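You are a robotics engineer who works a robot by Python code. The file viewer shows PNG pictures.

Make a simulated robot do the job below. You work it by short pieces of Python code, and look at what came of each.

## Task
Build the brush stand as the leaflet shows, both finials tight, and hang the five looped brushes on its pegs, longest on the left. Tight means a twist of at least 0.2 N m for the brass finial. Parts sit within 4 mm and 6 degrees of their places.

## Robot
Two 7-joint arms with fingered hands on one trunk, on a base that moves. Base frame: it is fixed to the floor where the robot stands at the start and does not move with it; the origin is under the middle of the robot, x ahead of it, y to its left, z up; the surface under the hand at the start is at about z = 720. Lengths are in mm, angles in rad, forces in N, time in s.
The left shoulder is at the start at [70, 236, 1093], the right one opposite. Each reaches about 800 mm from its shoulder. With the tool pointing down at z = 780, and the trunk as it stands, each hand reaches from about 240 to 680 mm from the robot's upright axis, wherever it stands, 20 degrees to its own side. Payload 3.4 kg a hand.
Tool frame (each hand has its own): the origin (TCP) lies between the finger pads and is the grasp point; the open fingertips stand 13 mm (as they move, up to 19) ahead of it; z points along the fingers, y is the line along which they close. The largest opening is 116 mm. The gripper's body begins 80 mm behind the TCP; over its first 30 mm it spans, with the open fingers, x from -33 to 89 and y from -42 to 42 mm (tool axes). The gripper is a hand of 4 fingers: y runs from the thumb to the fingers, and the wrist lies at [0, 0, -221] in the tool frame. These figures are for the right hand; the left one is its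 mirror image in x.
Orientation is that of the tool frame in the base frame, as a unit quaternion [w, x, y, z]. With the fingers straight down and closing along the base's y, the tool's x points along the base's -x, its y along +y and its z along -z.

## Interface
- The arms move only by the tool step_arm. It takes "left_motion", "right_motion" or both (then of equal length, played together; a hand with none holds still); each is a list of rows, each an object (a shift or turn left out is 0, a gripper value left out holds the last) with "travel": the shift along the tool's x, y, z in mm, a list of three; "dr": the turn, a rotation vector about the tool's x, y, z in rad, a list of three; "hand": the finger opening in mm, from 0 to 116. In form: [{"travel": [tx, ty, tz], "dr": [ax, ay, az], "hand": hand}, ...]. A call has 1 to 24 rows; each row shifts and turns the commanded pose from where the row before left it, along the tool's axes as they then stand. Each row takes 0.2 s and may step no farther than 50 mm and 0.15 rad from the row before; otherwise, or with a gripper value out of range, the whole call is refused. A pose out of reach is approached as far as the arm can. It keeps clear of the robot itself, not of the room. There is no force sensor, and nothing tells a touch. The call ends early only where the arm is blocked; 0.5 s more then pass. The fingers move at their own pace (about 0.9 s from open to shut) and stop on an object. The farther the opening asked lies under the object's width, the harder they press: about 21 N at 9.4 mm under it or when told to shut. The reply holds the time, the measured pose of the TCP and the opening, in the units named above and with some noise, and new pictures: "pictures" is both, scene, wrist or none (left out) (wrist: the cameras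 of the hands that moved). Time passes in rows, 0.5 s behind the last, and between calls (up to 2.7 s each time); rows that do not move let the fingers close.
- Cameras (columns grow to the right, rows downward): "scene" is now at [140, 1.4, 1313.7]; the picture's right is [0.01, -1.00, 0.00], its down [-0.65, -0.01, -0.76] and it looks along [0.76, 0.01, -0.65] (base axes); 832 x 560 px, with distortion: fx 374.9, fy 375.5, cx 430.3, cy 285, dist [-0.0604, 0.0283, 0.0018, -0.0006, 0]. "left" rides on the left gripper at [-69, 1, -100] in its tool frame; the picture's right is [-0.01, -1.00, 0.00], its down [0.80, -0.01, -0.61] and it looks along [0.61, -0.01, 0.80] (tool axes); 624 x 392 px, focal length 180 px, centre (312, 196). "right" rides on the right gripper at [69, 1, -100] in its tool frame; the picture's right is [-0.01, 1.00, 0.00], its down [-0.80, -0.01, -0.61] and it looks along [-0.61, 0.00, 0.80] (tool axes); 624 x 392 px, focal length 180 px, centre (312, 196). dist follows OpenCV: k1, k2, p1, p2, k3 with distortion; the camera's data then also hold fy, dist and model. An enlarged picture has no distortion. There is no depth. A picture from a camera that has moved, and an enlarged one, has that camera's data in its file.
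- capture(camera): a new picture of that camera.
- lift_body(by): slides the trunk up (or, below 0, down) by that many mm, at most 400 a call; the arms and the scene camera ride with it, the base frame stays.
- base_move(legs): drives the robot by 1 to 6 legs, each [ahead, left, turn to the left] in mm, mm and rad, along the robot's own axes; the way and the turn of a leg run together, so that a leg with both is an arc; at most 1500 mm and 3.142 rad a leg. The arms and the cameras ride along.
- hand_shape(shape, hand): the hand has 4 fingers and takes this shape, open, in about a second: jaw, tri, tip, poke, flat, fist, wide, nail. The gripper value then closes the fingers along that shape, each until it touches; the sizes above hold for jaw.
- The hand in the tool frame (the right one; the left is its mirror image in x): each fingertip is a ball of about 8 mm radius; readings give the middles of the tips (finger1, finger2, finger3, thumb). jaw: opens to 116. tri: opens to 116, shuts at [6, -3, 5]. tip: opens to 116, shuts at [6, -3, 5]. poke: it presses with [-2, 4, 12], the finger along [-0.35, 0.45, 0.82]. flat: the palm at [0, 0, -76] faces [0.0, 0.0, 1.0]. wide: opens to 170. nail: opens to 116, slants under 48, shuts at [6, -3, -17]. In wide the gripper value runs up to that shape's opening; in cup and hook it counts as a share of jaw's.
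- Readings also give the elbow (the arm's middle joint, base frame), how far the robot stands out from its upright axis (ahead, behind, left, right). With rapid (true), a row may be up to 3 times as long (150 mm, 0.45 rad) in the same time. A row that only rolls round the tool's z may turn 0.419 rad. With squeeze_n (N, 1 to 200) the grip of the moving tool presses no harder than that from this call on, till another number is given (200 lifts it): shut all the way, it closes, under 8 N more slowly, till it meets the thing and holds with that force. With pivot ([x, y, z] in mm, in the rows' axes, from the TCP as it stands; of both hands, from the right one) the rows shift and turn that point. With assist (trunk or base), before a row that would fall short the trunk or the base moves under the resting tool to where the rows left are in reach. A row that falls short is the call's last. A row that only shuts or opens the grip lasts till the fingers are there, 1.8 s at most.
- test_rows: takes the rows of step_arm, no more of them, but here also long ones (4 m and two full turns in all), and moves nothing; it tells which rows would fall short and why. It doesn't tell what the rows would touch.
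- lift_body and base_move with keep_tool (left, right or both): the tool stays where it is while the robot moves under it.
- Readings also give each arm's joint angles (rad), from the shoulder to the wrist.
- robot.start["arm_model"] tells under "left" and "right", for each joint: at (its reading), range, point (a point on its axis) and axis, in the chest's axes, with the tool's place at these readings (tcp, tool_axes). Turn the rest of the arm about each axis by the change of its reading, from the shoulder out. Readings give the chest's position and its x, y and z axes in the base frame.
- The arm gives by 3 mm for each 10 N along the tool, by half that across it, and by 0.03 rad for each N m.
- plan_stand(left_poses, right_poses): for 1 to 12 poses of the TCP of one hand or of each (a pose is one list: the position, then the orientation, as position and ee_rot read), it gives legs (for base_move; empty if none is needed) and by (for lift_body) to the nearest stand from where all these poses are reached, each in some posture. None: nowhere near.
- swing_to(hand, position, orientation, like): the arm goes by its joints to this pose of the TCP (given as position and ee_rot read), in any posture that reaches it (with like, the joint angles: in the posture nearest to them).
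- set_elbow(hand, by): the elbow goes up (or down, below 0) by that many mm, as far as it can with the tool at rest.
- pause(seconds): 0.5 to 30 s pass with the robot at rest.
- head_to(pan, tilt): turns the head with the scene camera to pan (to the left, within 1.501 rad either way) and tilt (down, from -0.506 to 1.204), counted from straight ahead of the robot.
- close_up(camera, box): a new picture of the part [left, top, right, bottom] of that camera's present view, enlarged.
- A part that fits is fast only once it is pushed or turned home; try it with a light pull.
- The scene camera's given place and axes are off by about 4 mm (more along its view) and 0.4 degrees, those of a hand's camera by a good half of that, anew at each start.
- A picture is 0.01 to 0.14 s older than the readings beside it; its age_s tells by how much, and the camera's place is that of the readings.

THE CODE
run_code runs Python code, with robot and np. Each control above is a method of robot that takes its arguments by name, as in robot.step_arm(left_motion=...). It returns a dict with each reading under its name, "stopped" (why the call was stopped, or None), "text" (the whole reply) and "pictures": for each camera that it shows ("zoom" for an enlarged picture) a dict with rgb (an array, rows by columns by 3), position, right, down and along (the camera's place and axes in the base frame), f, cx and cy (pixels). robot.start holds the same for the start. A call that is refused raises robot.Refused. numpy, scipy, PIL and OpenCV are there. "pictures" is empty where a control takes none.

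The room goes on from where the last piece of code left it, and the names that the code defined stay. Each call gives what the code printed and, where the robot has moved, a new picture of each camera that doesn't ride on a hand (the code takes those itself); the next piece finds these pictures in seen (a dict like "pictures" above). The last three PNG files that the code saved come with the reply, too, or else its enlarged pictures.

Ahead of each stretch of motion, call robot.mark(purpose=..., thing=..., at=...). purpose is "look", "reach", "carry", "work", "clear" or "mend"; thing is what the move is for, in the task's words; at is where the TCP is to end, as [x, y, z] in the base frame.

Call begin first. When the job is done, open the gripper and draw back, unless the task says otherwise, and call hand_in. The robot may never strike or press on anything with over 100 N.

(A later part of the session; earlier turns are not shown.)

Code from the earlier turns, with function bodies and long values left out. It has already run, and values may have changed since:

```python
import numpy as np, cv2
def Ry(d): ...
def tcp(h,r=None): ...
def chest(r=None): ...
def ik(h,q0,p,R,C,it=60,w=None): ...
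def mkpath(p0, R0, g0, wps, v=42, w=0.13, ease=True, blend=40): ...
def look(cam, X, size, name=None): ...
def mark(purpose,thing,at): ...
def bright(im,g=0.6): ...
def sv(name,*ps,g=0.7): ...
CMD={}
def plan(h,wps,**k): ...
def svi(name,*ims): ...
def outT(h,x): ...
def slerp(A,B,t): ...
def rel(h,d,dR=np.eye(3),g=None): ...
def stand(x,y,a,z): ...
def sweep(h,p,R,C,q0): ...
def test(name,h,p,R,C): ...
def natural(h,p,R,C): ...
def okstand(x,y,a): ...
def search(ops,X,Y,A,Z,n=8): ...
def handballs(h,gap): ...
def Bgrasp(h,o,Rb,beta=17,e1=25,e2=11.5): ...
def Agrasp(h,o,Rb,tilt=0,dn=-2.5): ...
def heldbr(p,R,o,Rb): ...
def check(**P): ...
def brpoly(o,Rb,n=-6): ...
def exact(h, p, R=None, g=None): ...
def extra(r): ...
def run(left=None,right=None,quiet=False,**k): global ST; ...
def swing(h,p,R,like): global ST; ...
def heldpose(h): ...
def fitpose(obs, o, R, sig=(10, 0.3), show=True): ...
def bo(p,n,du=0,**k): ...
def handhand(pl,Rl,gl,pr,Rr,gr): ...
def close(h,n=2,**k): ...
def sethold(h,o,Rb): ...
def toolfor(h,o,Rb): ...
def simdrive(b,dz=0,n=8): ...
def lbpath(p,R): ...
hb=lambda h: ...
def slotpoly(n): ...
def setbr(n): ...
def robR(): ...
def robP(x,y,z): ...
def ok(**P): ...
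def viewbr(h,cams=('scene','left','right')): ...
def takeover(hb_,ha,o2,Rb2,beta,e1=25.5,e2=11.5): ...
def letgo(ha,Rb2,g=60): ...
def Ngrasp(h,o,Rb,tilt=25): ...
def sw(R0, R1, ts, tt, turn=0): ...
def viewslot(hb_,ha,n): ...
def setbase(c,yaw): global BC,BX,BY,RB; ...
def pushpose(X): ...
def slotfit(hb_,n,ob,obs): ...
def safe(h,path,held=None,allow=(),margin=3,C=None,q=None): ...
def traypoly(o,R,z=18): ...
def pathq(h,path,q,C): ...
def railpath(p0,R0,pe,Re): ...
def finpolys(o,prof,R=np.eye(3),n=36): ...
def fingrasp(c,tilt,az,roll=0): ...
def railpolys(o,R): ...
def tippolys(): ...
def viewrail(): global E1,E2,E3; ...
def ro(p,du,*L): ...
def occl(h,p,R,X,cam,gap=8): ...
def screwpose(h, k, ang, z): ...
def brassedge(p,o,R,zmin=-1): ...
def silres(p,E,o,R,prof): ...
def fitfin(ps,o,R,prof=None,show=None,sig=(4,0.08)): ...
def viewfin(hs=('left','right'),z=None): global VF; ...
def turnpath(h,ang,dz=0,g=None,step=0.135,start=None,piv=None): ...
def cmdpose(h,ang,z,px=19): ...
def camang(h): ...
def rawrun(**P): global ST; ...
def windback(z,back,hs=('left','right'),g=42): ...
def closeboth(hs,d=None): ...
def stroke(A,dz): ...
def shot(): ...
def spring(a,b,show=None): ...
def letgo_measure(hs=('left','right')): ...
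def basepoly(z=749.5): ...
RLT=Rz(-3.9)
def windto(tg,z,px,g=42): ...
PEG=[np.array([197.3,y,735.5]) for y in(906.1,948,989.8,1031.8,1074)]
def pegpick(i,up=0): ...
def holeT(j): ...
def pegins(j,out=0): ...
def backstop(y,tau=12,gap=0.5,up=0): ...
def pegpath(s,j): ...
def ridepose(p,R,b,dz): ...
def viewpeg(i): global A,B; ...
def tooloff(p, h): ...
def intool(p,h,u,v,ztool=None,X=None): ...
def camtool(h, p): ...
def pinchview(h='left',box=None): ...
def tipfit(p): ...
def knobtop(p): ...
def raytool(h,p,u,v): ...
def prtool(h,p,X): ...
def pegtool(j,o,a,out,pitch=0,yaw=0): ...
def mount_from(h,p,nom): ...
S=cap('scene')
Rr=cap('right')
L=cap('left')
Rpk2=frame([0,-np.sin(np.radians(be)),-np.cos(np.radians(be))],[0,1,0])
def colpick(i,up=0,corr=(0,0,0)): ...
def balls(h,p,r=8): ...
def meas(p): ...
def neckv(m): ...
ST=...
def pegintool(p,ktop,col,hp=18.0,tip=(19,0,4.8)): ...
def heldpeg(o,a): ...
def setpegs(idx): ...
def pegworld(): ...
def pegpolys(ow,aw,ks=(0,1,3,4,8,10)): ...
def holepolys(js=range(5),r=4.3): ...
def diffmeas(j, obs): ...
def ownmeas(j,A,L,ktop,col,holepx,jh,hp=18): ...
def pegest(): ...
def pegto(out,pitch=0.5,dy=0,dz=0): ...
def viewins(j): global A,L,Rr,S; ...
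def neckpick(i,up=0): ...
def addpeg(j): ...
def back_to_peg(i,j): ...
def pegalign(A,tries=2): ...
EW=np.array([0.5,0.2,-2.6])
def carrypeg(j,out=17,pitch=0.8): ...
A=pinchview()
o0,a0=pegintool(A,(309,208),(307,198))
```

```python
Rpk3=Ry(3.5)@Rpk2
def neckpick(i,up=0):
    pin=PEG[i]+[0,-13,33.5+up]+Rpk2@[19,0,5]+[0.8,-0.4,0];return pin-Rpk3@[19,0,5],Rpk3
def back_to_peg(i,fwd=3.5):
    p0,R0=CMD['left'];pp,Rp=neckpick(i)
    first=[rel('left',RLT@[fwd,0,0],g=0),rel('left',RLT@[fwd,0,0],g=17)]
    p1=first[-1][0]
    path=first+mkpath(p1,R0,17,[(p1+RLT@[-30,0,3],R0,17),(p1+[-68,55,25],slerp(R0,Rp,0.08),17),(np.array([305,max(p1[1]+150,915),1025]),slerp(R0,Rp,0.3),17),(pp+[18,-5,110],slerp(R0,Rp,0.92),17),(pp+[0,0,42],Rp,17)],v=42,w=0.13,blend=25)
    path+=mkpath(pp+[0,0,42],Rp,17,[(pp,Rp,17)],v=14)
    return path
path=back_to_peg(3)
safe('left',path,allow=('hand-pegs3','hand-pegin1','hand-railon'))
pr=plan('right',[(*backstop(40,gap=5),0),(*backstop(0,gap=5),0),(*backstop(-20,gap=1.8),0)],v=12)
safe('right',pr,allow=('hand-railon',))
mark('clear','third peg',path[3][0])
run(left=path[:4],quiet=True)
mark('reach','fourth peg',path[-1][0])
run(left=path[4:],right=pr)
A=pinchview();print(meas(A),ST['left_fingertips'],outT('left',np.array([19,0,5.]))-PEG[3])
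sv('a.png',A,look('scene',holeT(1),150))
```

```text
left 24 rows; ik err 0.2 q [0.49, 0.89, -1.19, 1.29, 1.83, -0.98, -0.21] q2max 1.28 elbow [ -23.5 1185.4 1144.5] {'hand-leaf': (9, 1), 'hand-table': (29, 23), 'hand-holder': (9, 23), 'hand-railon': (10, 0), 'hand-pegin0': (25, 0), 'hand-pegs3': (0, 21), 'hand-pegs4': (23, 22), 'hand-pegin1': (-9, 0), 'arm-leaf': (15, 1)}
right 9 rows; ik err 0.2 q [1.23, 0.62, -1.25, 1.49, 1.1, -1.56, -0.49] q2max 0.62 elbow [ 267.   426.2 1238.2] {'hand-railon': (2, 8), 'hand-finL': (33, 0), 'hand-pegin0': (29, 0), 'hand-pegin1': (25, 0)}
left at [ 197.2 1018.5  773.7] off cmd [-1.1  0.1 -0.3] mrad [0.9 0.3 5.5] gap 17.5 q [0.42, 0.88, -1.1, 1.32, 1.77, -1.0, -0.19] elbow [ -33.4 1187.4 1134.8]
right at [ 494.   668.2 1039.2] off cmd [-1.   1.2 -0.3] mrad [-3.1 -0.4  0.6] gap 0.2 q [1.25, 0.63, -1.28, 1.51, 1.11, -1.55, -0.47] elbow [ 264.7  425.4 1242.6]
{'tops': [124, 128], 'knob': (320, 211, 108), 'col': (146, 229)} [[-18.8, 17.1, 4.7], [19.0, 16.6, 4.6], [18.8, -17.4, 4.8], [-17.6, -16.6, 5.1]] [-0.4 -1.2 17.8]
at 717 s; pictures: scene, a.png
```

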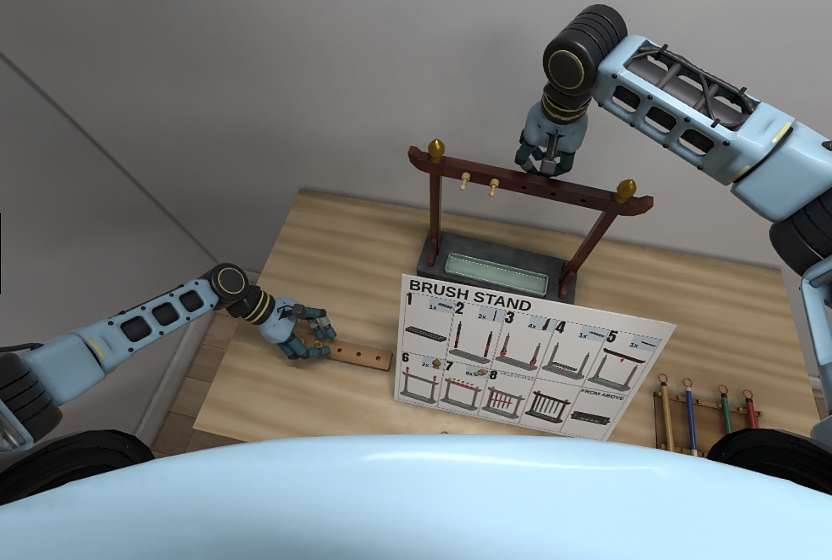

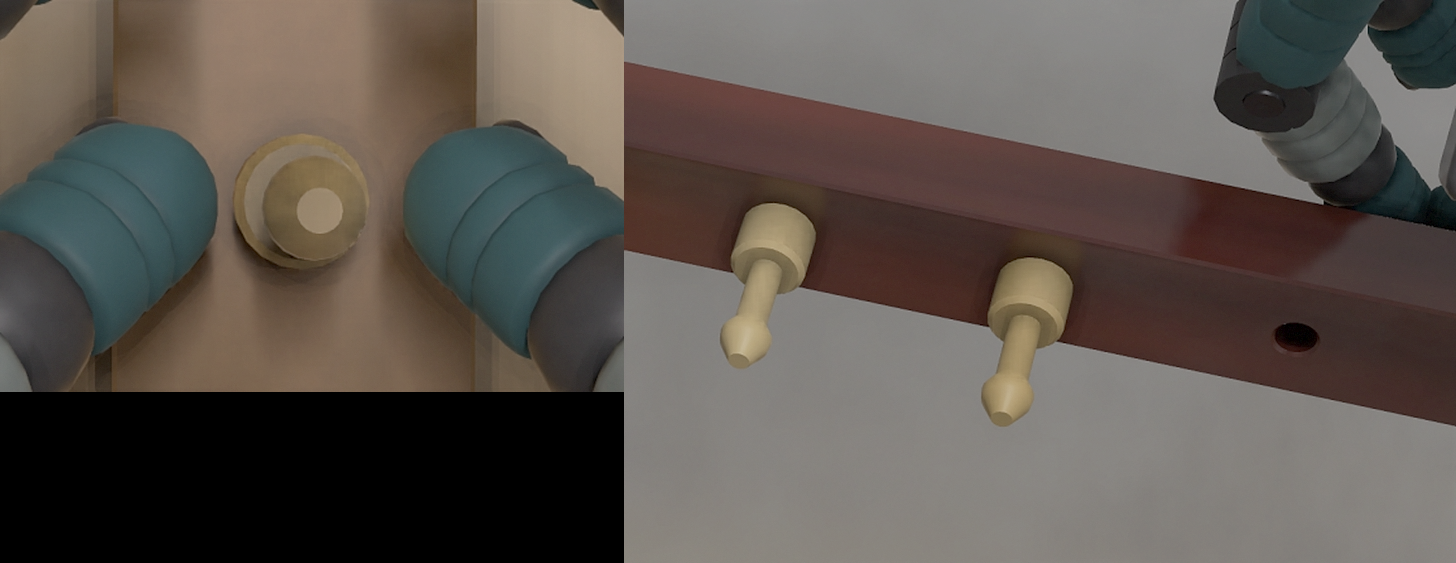

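```python
run(left=[(*CMD['left'],0)],squeeze_n=6)
A=pinchview();print(meas(A),ST['left_fingertips'])
sv('a.png',A)
```

```text
left at [ 197.2 1018.6  773.7] off cmd [-1.1  0.2 -0.3] mrad [0.9 0.3 5.5] gap 0.0 q [0.42, 0.88, -1.1, 1.32, 1.77, -1.0, -0.19] elbow [ -33.4 1187.4 1134.8]
{'tops': [125, 127], 'knob': (315, 211, 110), 'col': (192, 230)} [[-18.9, 5.7, 4.9], [19.5, 8.7, 4.7], [19.0, -8.3, 5.2], [-17.9, -6.6, 4.3]]
at 718 s; pictures: scene, a.png
```

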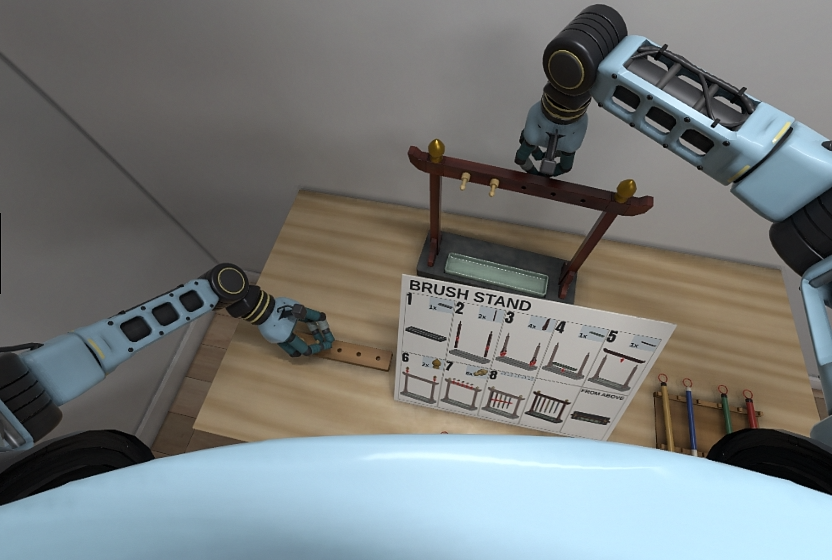

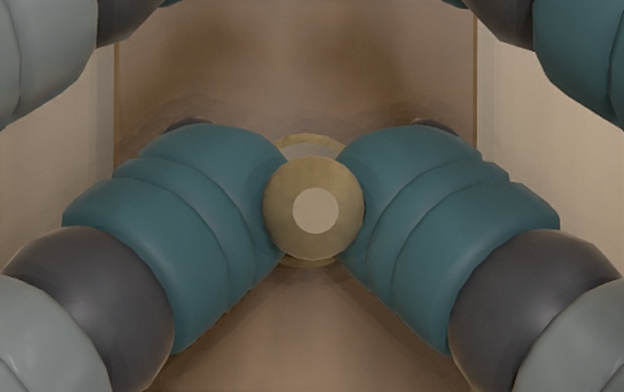

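```python
o,a=pegintool(A,(315,211),(308,201));PEGH=heldpeg(o,a);setpegs([4]);JH=2
EW=np.array([0.8,-0.2,-2.4])
def carrypeg(j,out=17,pitch=0.8):
    p0,R0=CMD['left'];pe,Re=pegtool(j,o,a,out,pitch);pe=pe-RLT@EW+[0,-0.2,1.0]
    up=[rel('left',[0,0,z]) for z in(2.5,7,13,22)]
    mid=np.array([305,max(pe[1]+165,905),1030.])
    path=up+mkpath(up[-1][0],R0,0,[(p0+[0,0,46],R0,0),(p0*[1,1,0]+[20,-8,890],slerp(R0,Re,0.15),0),(mid,slerp(R0,Re,0.7),0),(pe+[-48,42,22],slerp(R0,Re,0.96),0),(pe+RLT@[-14,0,3],Re,0)],v=38,w=0.12,blend=30)
    return path+[(pe+RLT@[-6,0,1],Re,0),(pe+RLT@[-1.5,0,0],Re,0),(pe,Re,0)]
path=carrypeg(2,pitch=2.2);print(path[-1][1][:,2].round(3).tolist())
safe('left',path,held=PEGH,allow=('held-holder','held-railon'))
mark('carry','fourth peg',path[-1][0])
run(left=path,squeeze_n=6)
def viewins(j):
    global A,L,Rr,S
    A=pinchview();L=look('left',holeT(j)+RLT@[0,-72,0],170)
    Rr=look('right',holeT(j)-[7,0,0],60);S=look('scene',holeT(j)-[12,0,0],70)
    e=pegest();print('collar - hole (rail axes)',e[0],'axis',np.round(e[1],3).tolist(),ST['left_fingertips'])
    svi('a.png',bright(A['rgb'],0.6),bright(L['rgb'],0.6))
    svi('b.png',*[bright(p['rgb'],0.6) for p in(Rr,S)])
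viewins(2)
```

```text
[0.756, -0.653, -0.043]
left 25 rows; ik err 0.2 q [0.24, 0.19, -0.93, 1.64, 0.24, -0.11, 0.1] q2max 1.27 elbow [  -6.3 1020.1 1048. ] {'hand-leaf': (13, 21), 'hand-table': (32, 0), 'hand-holder': (12, 0), 'hand-railon': (27, 24), 'hand-pegin1': (30, 24), 'hand-pegs4': (20, 0), 'arm-leaf': (24, 24), 'held-table': (10, 0), 'held-holder': (-10, 0), 'held-railon': (5, 24), 'held-pegin1': (20, 19), 'held-pegs4': (29, 3)}
left at [ 395.5  681.1 1030.4] off cmd [-0.3 -0.1 -1. ] mrad [-0.1  5.4  6. ] gap 0.4 q [0.22, 0.18, -0.92, 1.65, 0.25, -0.12, 0.06] elbow [ -10.1 1018.8 1045.9]
collar - hole (rail axes) [-17.3  -0.1  -0.2] axis [0.999, 0.006, -0.044] [[-18.9, 5.7, 4.9], [19.2, 7.3, 3.6], [18.8, -7.8, 3.8], [-17.9, -6.6, 4.3]]
at 725 s; pictures: scene, a.png, b.png
```

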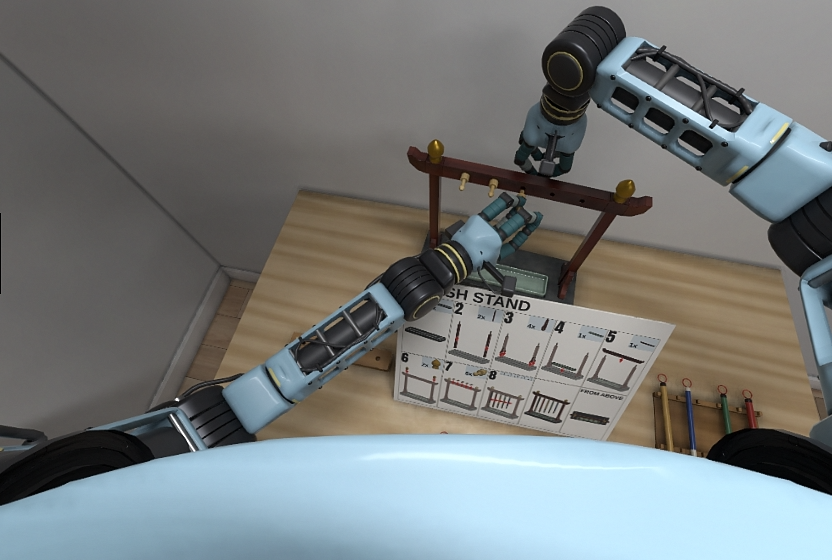

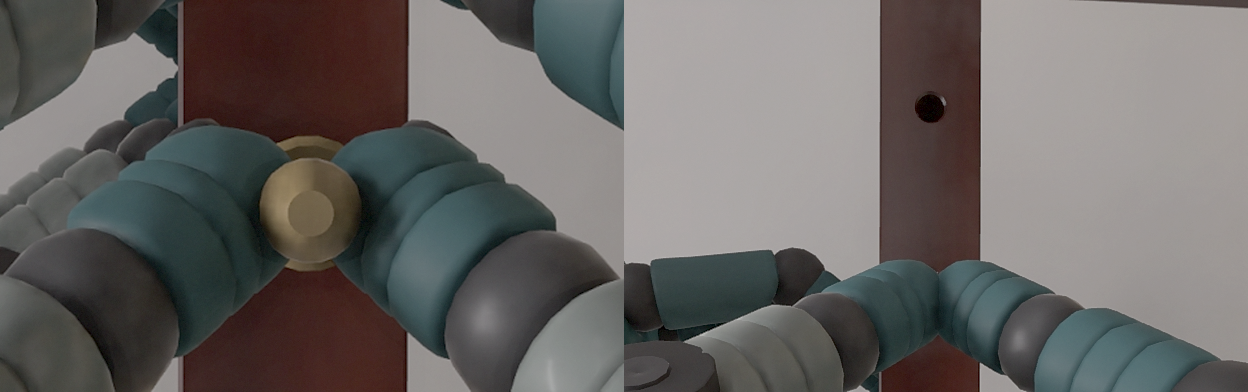

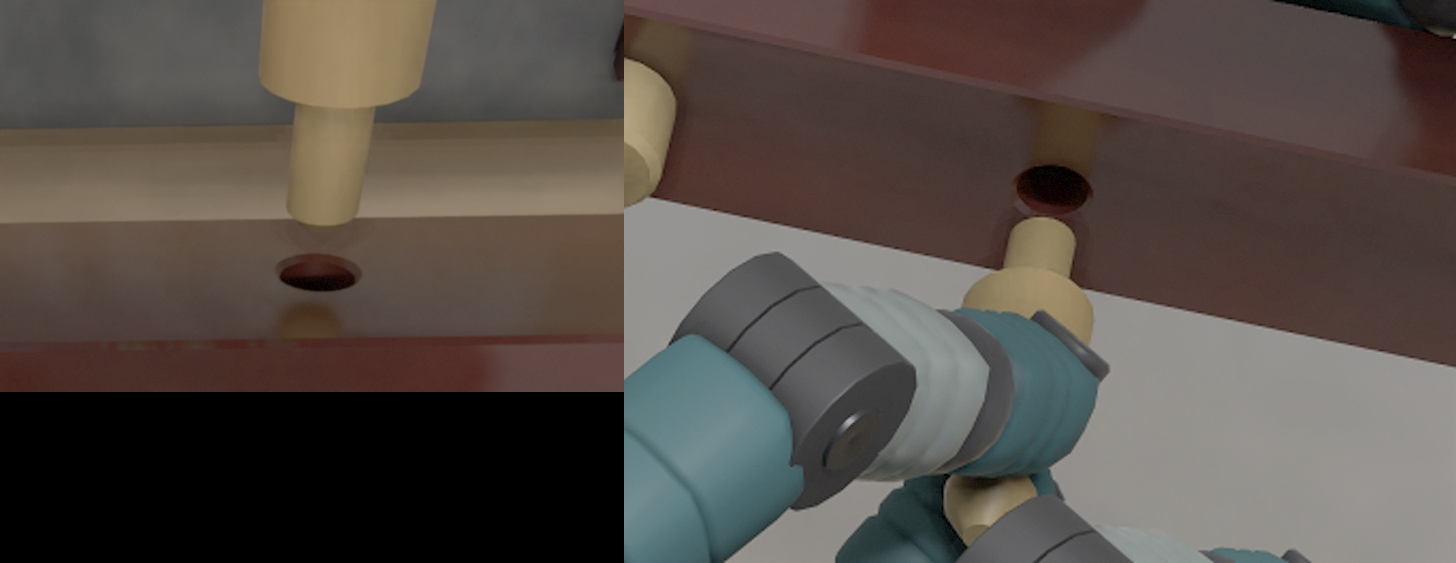

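```python
d,_=diffmeas(2,[(S,(429,191),(419,234)),(Rr,(318,272),(324,215))]);print(d,_)
r=ownmeas(2,A,L,(311,213),(307,204),(306,107),4);print(r[0],np.round(r[1],3).tolist(),r[2])
o,a=pegintool(A,(311,213),(307,204))
dy=-(d[1]+r[0][1])/2;dz=-(d[2]+r[0][2])/2;print(dy,dz)
assert abs(dy)<3 and abs(dz)<2.5
mark('work','fourth peg',pegtool(2,o,a,0)[0])
dz+=0.4
run(left=[rel('left',RLT@[1.2,dy*0.7,dz*0.7]),rel('left',RLT@[2.5,dy,dz]),rel('left',RLT@[4.5,dy,dz]),rel('left',RLT@[7,dy,dz]),rel('left',RLT@[10,dy,dz])],squeeze_n=6)
viewins(2)
```

```text
[-5.1  0.1 -1.1] [-0.1 -0.1 -0.1 -0. ]
[-0.5 -0.3 -1.3] [0.999, 0.014, -0.052] [ 0.  -0.   1.7]
0.13633237980921753 1.225373726667368
left at [ 404.9  680.4 1031.8] off cmd [-0.9 -0.3 -1.3] mrad [-0.9  4.2  3. ] gap 0.4 q [0.26, 0.18, -0.92, 1.62, 0.27, -0.11, 0.07] elbow [  -1.8 1015.9 1047.6]
collar - hole (rail axes) [-7.9  0.1  1.2] axis [0.999, 0.009, -0.053] [[-18.9, 5.7, 4.9], [19.2, 7.3, 3.6], [18.8, -7.8, 3.8], [-17.9, -6.6, 4.3]]
at 726 s; pictures: scene, a.png, b.png
```

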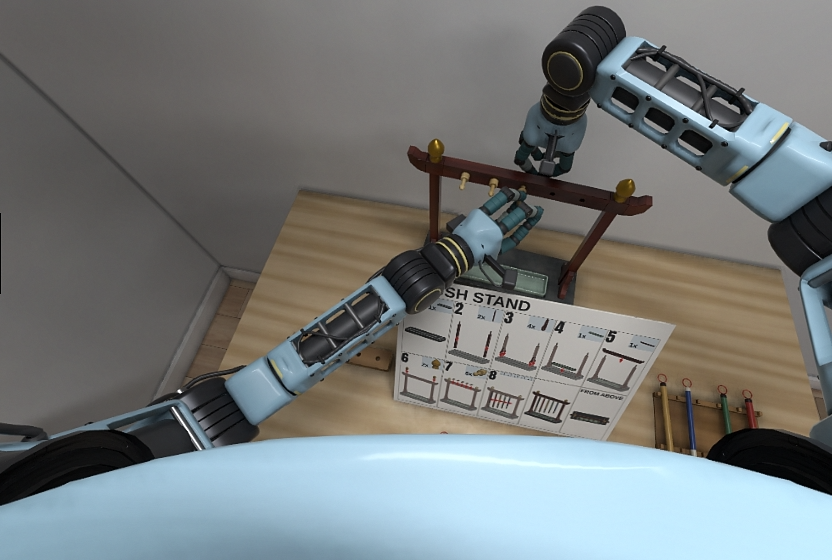

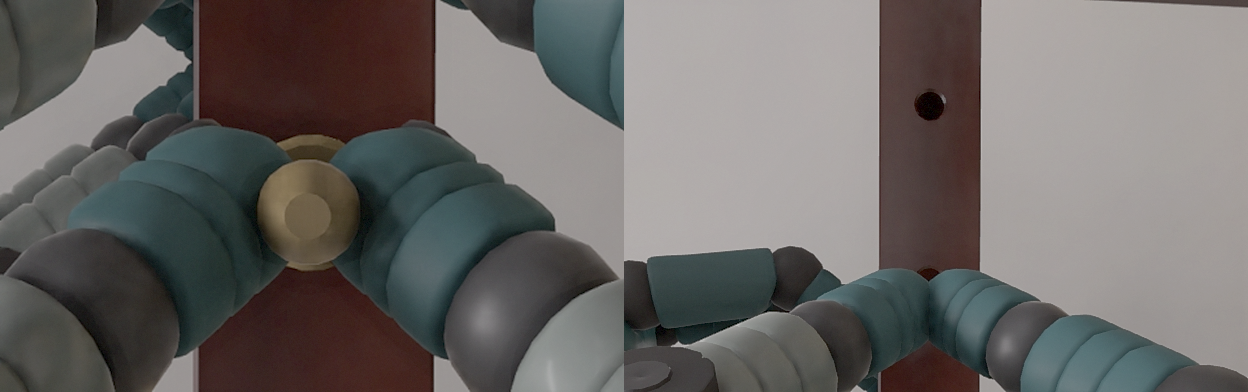

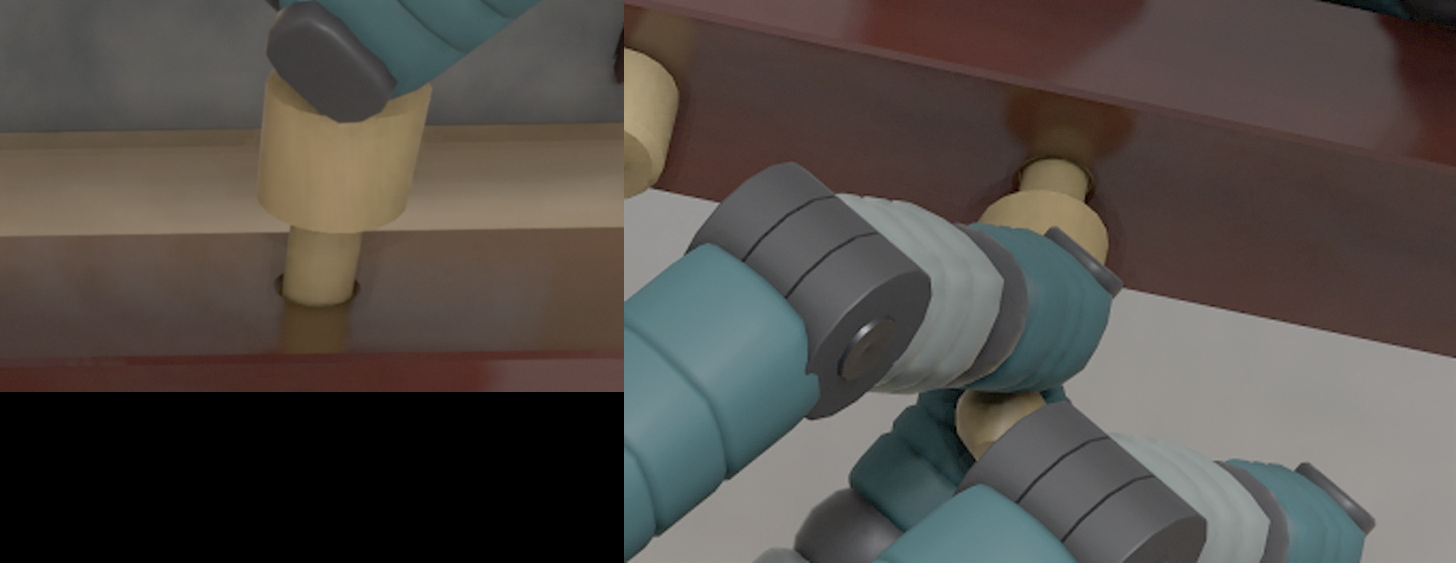

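```python
run(left=[rel('left',RLT@[x,0,z]) for x,z in((2,-0.8),(4.5,-1.3),(7,-1.4),(9.5,-1.4),(12,-1.4),(14,-1.4))],squeeze_n=10)
print(np.round(tcp('right')[0]-CMD['right'][0],1))
viewins(2)
```

```text
left at [ 419.2  681.3 1029.6] off cmd [-0.5  1.5 -2.1] mrad [3.5 3.1 7.3] gap 0.6 q [0.3, 0.16, -0.93, 1.57, 0.28, -0.1, 0.08] elbow [   9.6 1016.9 1052.9]
[ 1.3  2.  -0.6]
collar - hole (rail axes) [ 6.3  2.1 -0.9] axis [0.999, 0.013, -0.052] [[-19.0, 5.8, 2.7], [18.9, 7.1, 2.9], [18.8, -7.8, 3.8], [-17.9, -5.1, 3.9]]
at 728 s; pictures: scene, a.png, b.png
```

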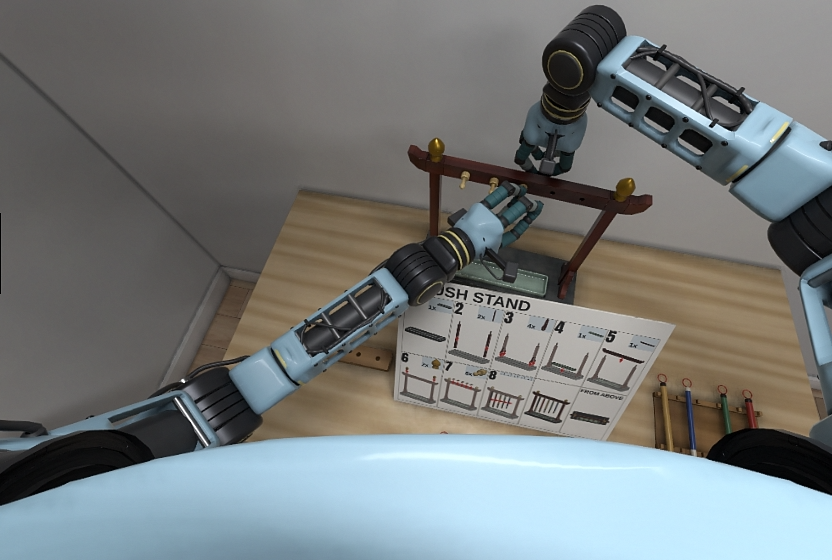

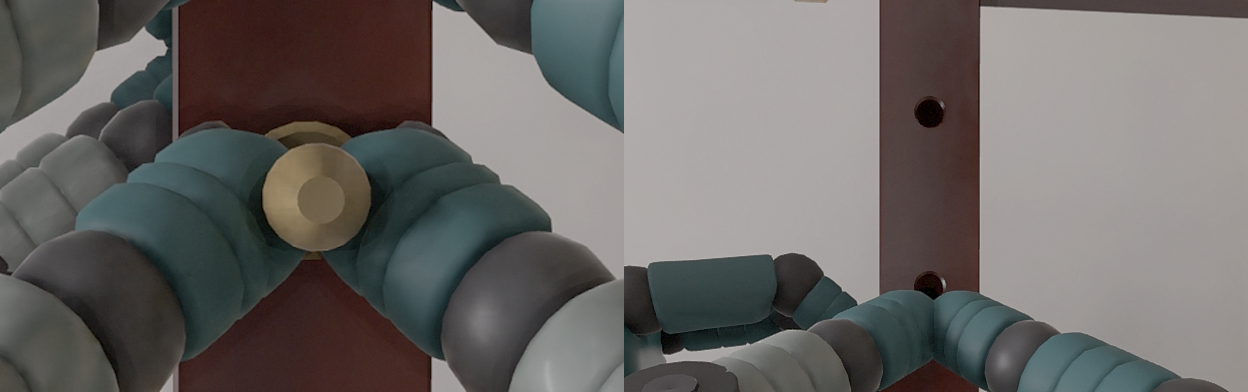

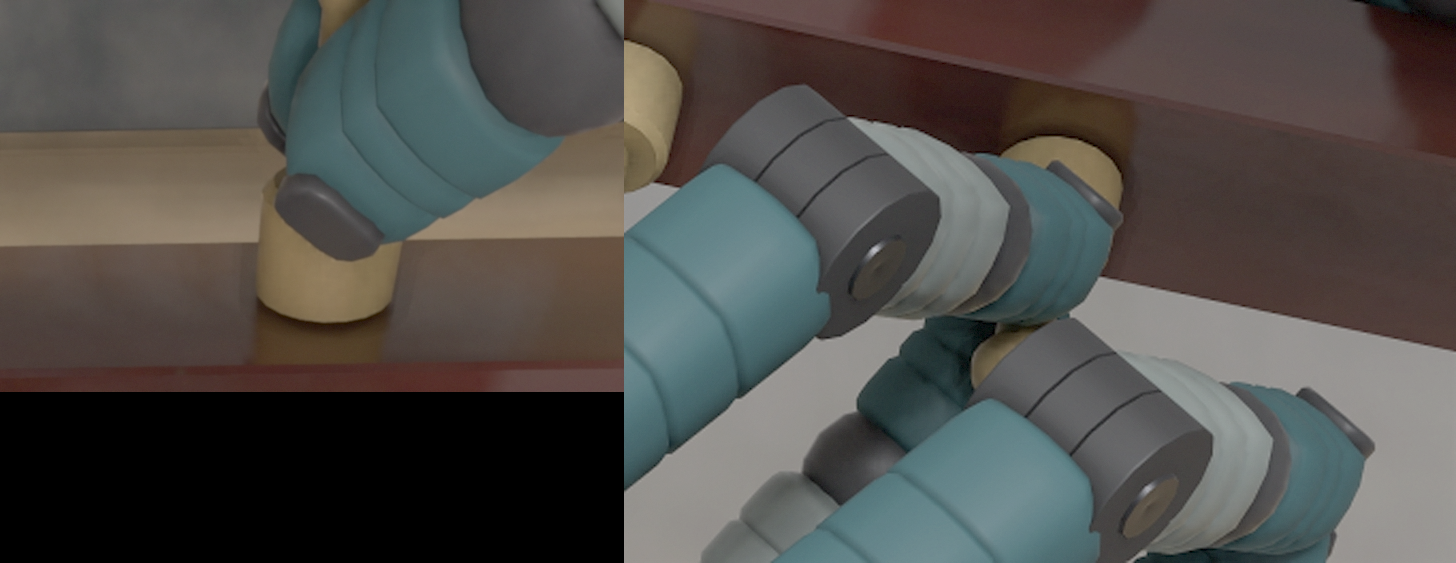

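```python
run(left=[rel('left',RLT@[x,-1.2,0.3]) for x in(1.5,3.5)],squeeze_n=10)
print(np.round(tcp('right')[0]-CMD['right'][0],1))
viewins(2)
```

```text
left at [ 420.9  680.  1029. ] off cmd [-2.2  1.7 -3. ] mrad [4.7 2.3 8.7] gap 0.6 q [0.31, 0.16, -0.93, 1.56, 0.28, -0.09, 0.08] elbow [  12.1 1014.1 1055.3]
[ 2.4  1.3 -1.9]
collar - hole (rail axes) [ 8.1  0.9 -1.5] axis [0.999, 0.015, -0.051] [[-19.0, 5.8, 2.7], [18.9, 7.1, 2.9], [18.8, -7.8, 3.8], [-17.9, -5.1, 3.9]]
at 728 s; pictures: scene, a.png, b.png
```

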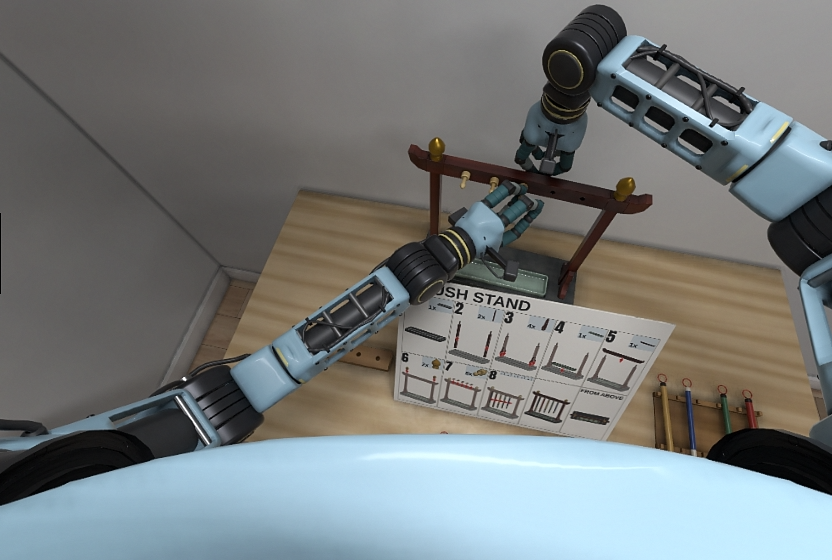

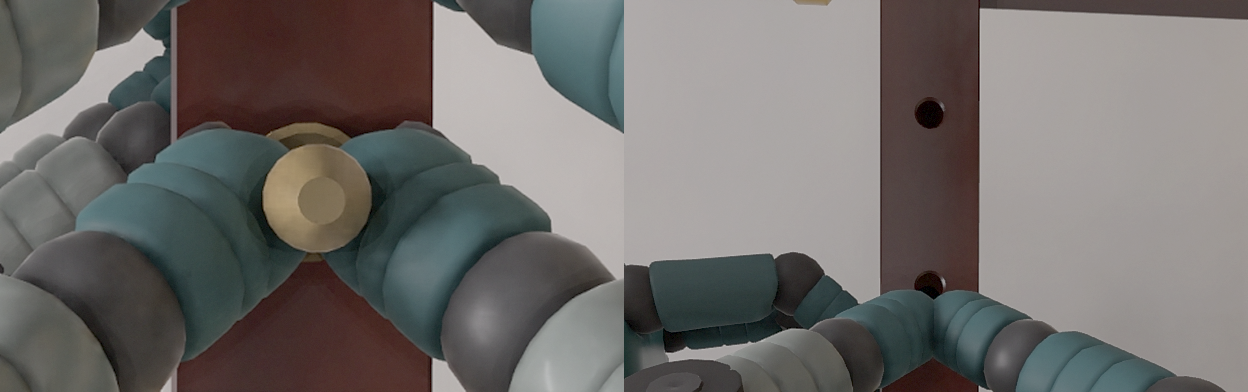

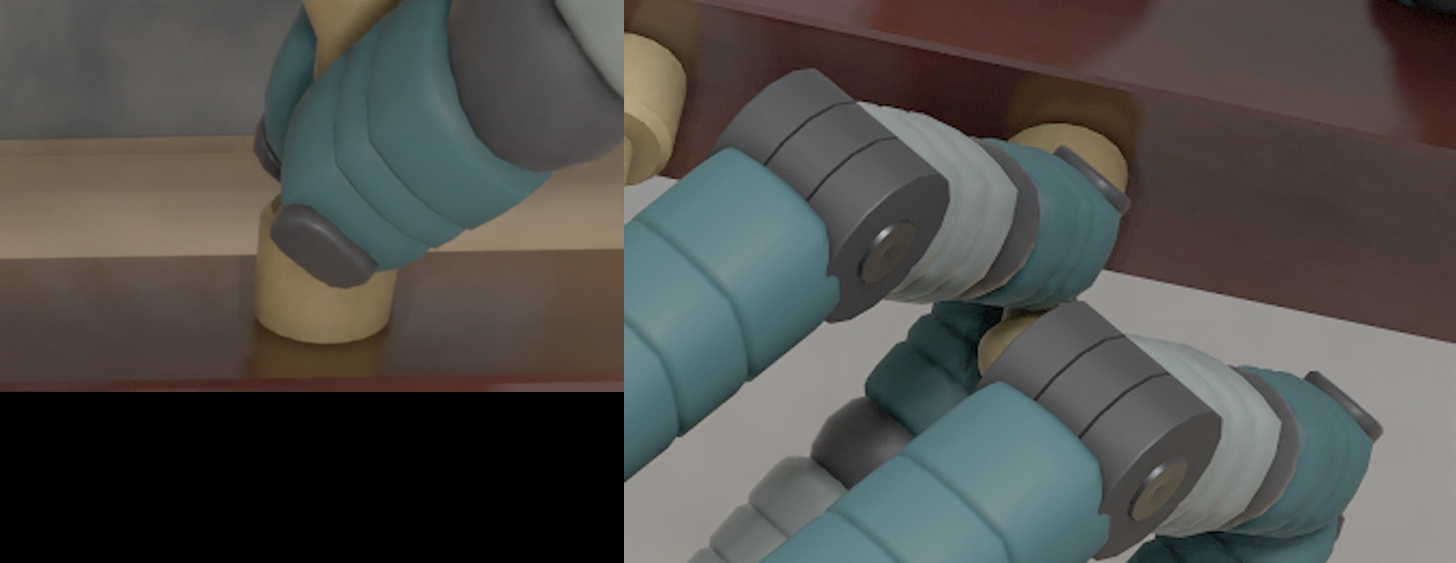

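```python
run(left=[rel('left',RLT@[x,0,0.8]) for x in(-3,-6,-8.5,-10.5)],squeeze_n=8)
viewins(2)
```

```text
left at [ 412.2  679.9 1031.4] off cmd [-0.5  0.9 -1.4] mrad [2.7 7.  7.4] gap 0.5 q [0.28, 0.16, -0.93, 1.59, 0.27, -0.1, 0.08] elbow [   2.8 1014.3 1051.4]
collar - hole (rail axes) [-0.6  0.2  0.8] axis [0.998, 0.013, -0.056] [[-19.3, 6.4, 3.7], [18.9, 7.1, 2.9], [19.1, -9.4, 5.4], [-18.1, -6.2, 4.0]]
at 730 s; pictures: scene, a.png, b.png
```

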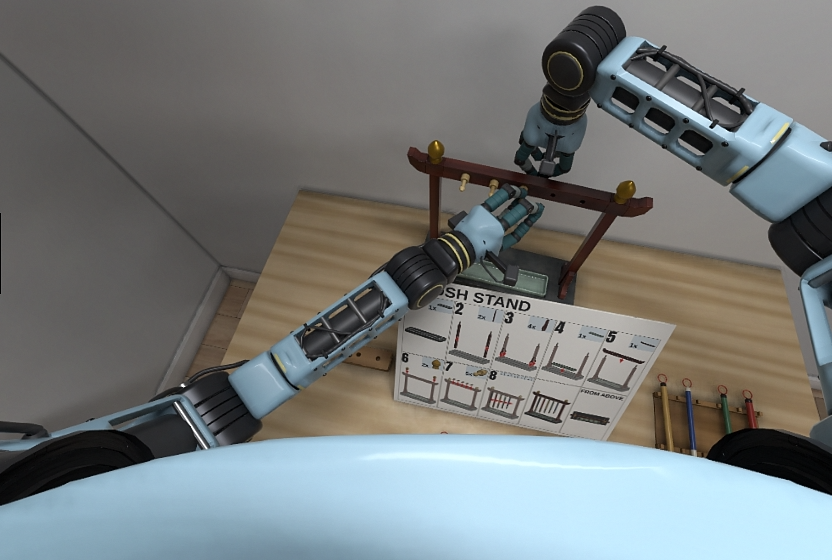

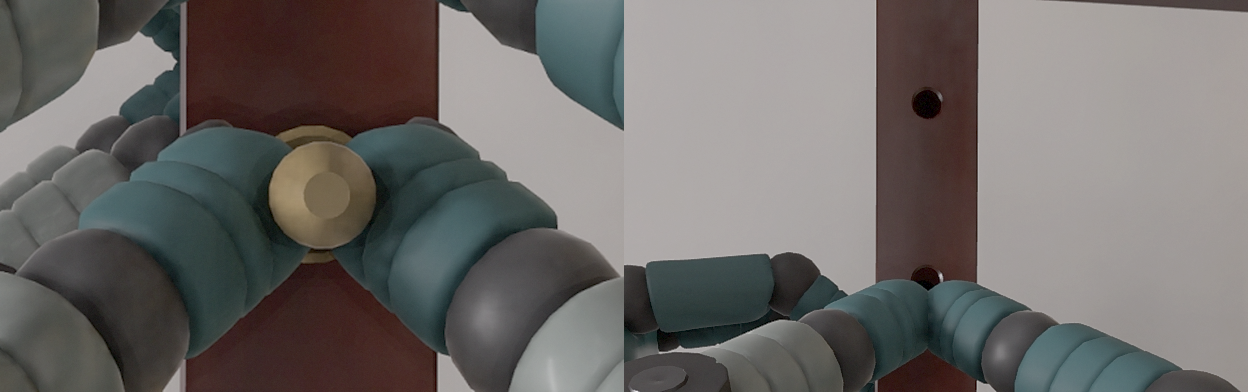

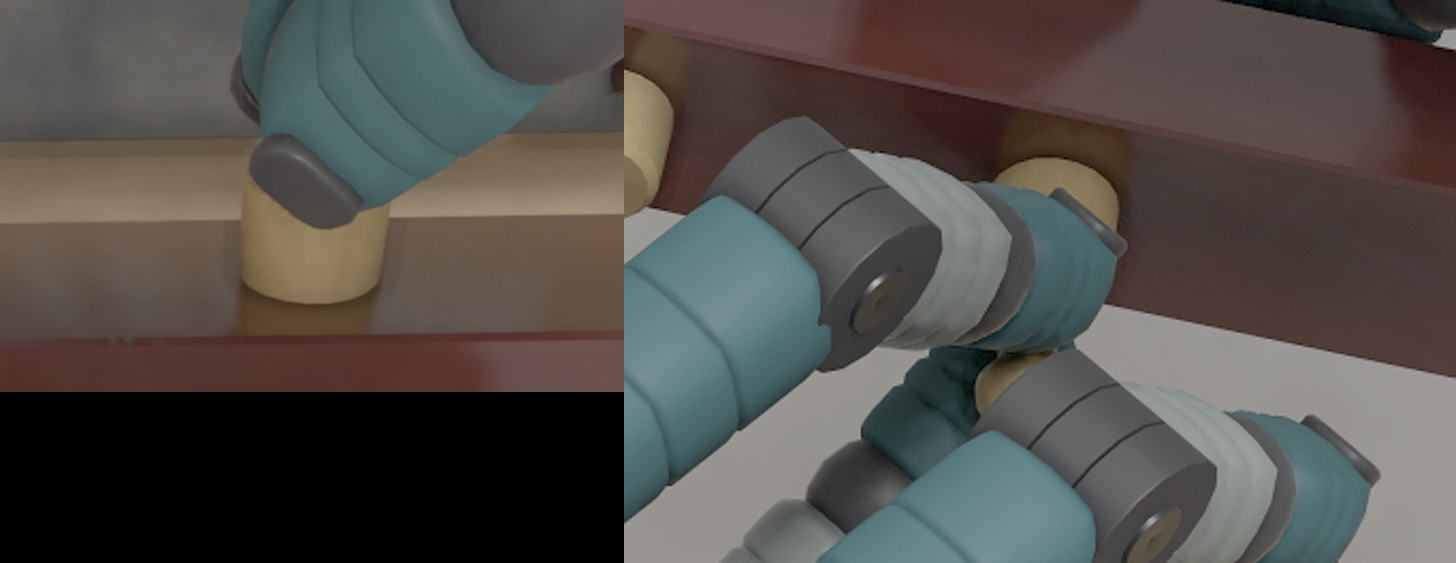

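```python
addpeg(2)
path=back_to_peg(4,fwd=2)
safe('left',path,allow=('hand-pegs4','hand-pegin2','hand-railon'))
pr=plan('right',[(*backstop(-32,gap=5),0),(*backstop(-58,gap=5),0),(*backstop(-70,gap=1.8),0)],v=10)
safe('right',pr,allow=('hand-railon',))
mark('clear','fourth peg',path[3][0])
run(left=path[:4],quiet=True)
mark('reach','fifth peg',path[-1][0])
run(left=path[4:],right=pr)
A=pinchview();print(meas(A),ST['left_fingertips'],outT('left',np.array([19,0,5.]))-PEG[4])
sv('a.png',A,look('scene',holeT(1),150))
```

```text
left 25 rows; ik err 0.2 q [0.57, 0.91, -1.29, 1.17, 1.98, -1.01, -0.36] q2max 1.33 elbow [ -15.5 1191.4 1156.5] {'hand-leaf': (17, 1), 'hand-table': (29, 24), 'hand-holder': (9, 24), 'hand-railon': (8, 0), 'hand-pegin1': (23, 0), 'hand-pegs4': (0, 22), 'hand-pegin2': (-11, 0), 'arm-leaf': (18, 0)}
right 7 rows; ik err 0.1 q [1.21, 0.78, -1.26, 1.59, 1.14, -1.53, -0.53] q2max 0.78 elbow [ 251.8  385.1 1244.6] {'hand-tipR': (33, 6), 'hand-railon': (2, 6), 'hand-finR': (19, 6), 'hand-pegin2': (24, 0)}
left at [ 196.1 1060.3  774.2] off cmd [-2.2 -0.3  0.2] mrad [5.4 0.5 2.7] gap 17.2 q [0.5, 0.92, -1.18, 1.21, 1.9, -1.03, -0.33] elbow [ -23.5 1191.4 1151.9]
right at [ 491.2  618.3 1038.3] off cmd [-0.3  1.3 -1.2] mrad [-4.8 -1.4  0.5] gap 0.2 q [1.21, 0.78, -1.25, 1.61, 1.13, -1.53, -0.52] elbow [ 249.7  384.3 1244.3]
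{'tops': [124, 129], 'knob': (318, 208, 98), 'col': (143, 226)} [[-19.7, 17.0, 5.5], [18.8, 15.2, 4.4], [19.1, -17.3, 4.8], [-18.0, -17.2, 3.5]] [-1.4 -1.5 18.4]
at 738 s; pictures: scene, a.png
```

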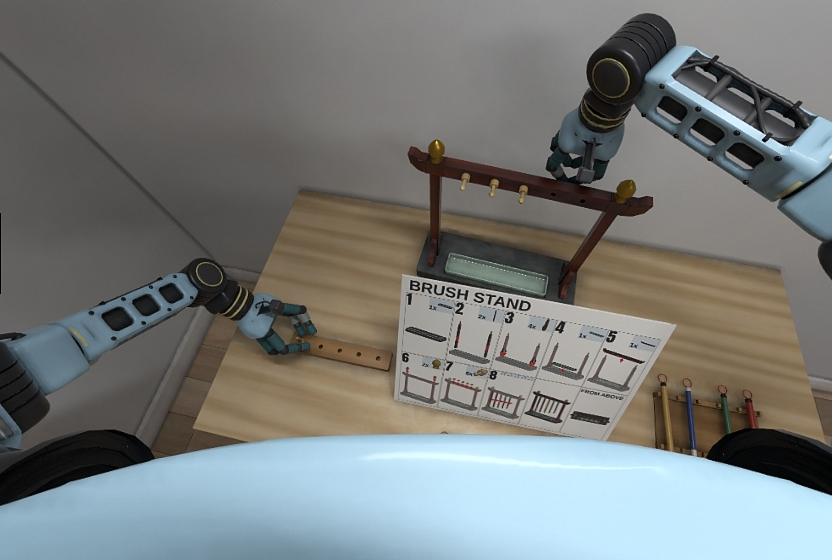

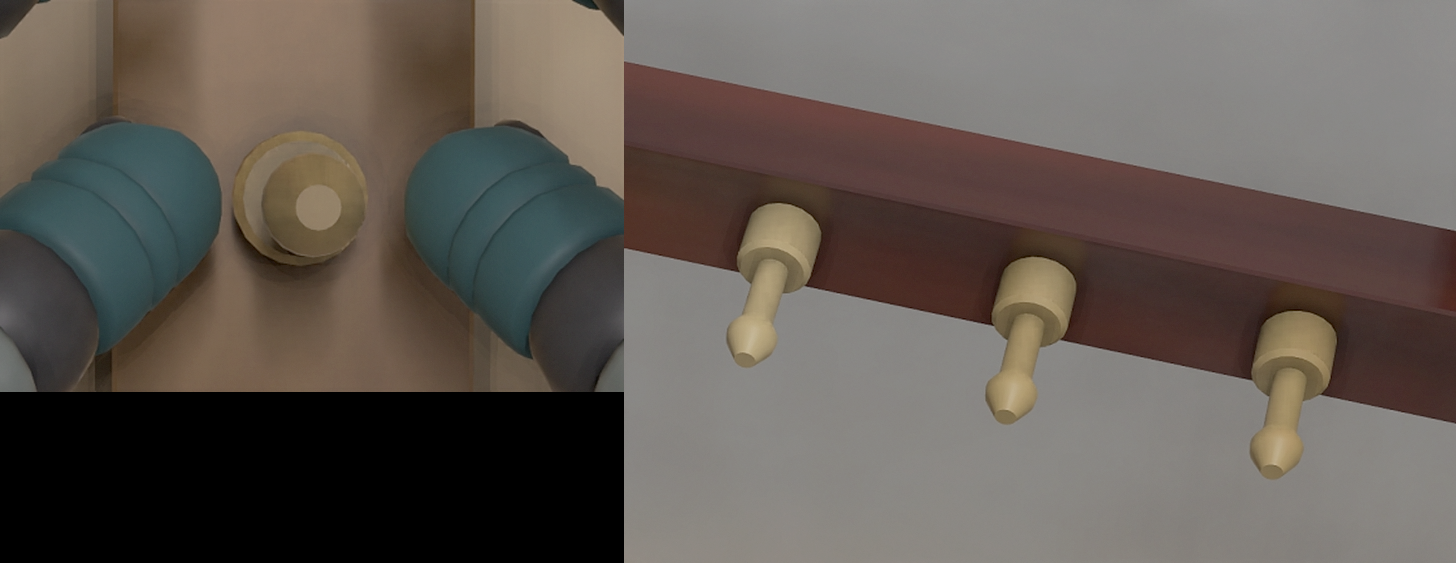

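```python
run(left=[rel('left',[0.3,-0.4,0],g=12.5),rel('left',[0.3,-0.4,0],g=0)],quiet=True,squeeze_n=6)
run(left=[(*CMD['left'],0)],squeeze_n=6)
A=pinchview();print(meas(A),ST['left_fingertips'])
sv('a.png',A)
```

```text
left at [ 197.  1060.2  772.1] off cmd [-1.6 -0.  -1.9] mrad [5.4 0.5 2.7] gap 2.2 q [0.5, 0.92, -1.18, 1.21, 1.9, -1.03, -0.33] elbow [ -23.5 1191.4 1151.9]
{'tops': [127, 128], 'knob': (327, 219, 105), 'col': (155, 237)} [[-18.4, 6.4, 3.9], [18.7, 8.0, 3.8], [19.5, -9.1, 5.4], [-17.5, -6.4, 2.8]]
at 740 s; pictures: scene, a.png
```

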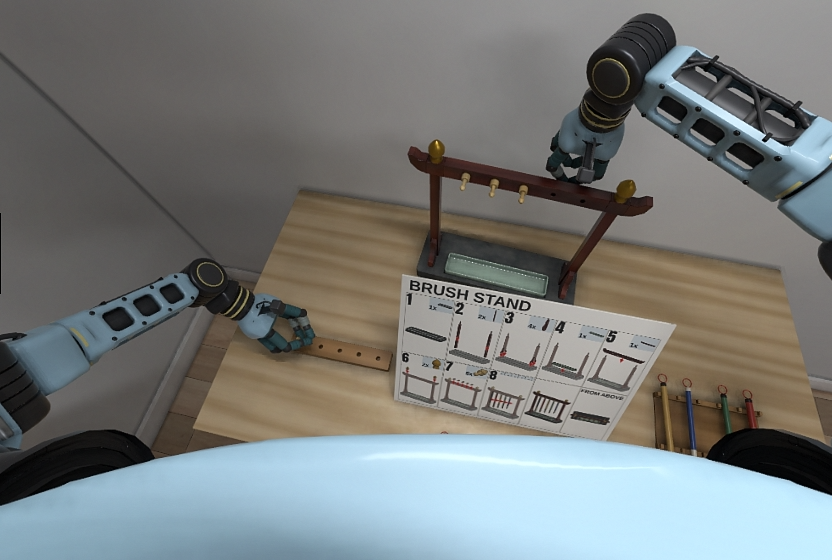

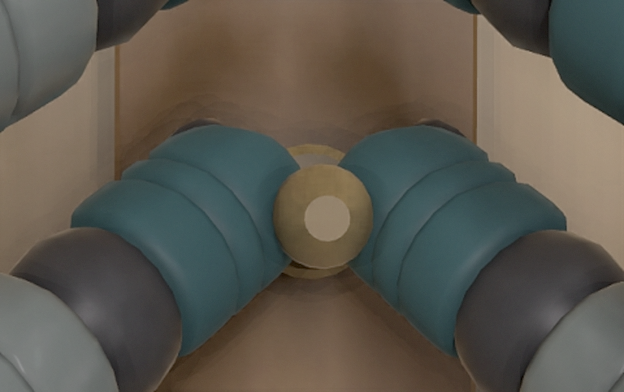

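```python
run(left=[rel('left',[0,0.3,0.5],g=12),rel('left',[0,0.9,1.6],g=12),rel('left',[0,0.9,1.6],g=12)],quiet=True,squeeze_n=6)
for k in range(3):
    A=pinchview();m=meas(A);e=neckv(m)-(np.mean(m['tops'])+78);print(m,e,outT('left',np.array([19,0,5.]))-PEG[4])
    if -2<=e<=3.5: break
    if k<2: run(left=[rel('left',[0,(e-0.7)/10.1*0.9,0],g=12)]*2,quiet=True)
if -2<=e<=3.5:
    run(left=[(*CMD['left'],0)],squeeze_n=6)
    A=pinchview();print(meas(A),ST['left_fingertips'])
sv('a.png',A)
```

```text
{'tops': [126, 128], 'knob': (323, 218, 100), 'col': (152, 236)} 6.0 [-1.2 -2.1 19.6]
{'tops': [126, 128], 'knob': (329, 206, 103), 'col': (141, 224)} -6.0 [-0.6  0.1 20.2]
{'tops': [126, 128], 'knob': (328, 207, 98), 'col': (142, 225)} -5.0 [-0.6  0.  20. ]
at 743 s; pictures: scene, a.png
```

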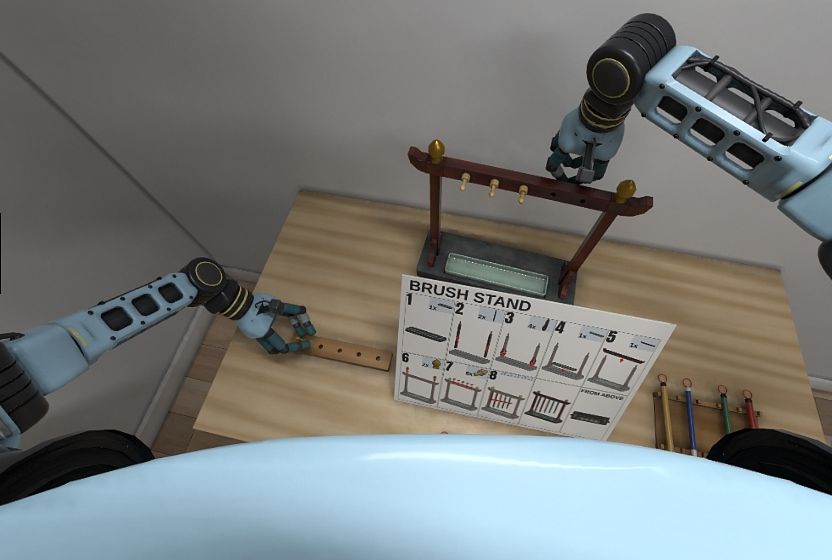

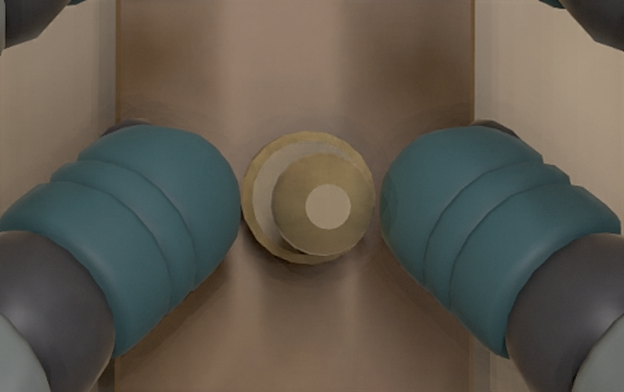

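```python
run(left=[rel('left',[0,-0.1,-1.4],g=12)]*2,quiet=True,squeeze_n=6)
A=pinchview();m=meas(A);e=neckv(m)-(np.mean(m['tops'])+78);print(m,e,outT('left',np.array([19,0,5.]))-PEG[4])
if -4<=e<=4.5:
    run(left=[(*CMD['left'],0)],squeeze_n=6)
    A=pinchview();print(meas(A),ST['left_fingertips'])
sv('a.png',A)
```

```text
{'tops': [126, 128], 'knob': (329, 210, 105), 'col': (145, 230)} -2.0 [-1.5 -1.7 17.7]
left at [ 196.1 1060.2  773.4] off cmd [-2.5 -0.7 -0.8] mrad [5.4 0.5 2.7] gap 0.2 q [0.5, 0.92, -1.18, 1.2, 1.9, -1.03, -0.33] elbow [ -26.2 1192.4 1153.5]
{'tops': [125, 127], 'knob': (300, 207, 117), 'col': (142, 227)} [[-19.8, 6.6, 4.2], [18.8, 9.9, 4.5], [19.4, -7.9, 5.1], [-18.2, -4.7, 4.2]]
at 745 s; pictures: scene, a.png
```

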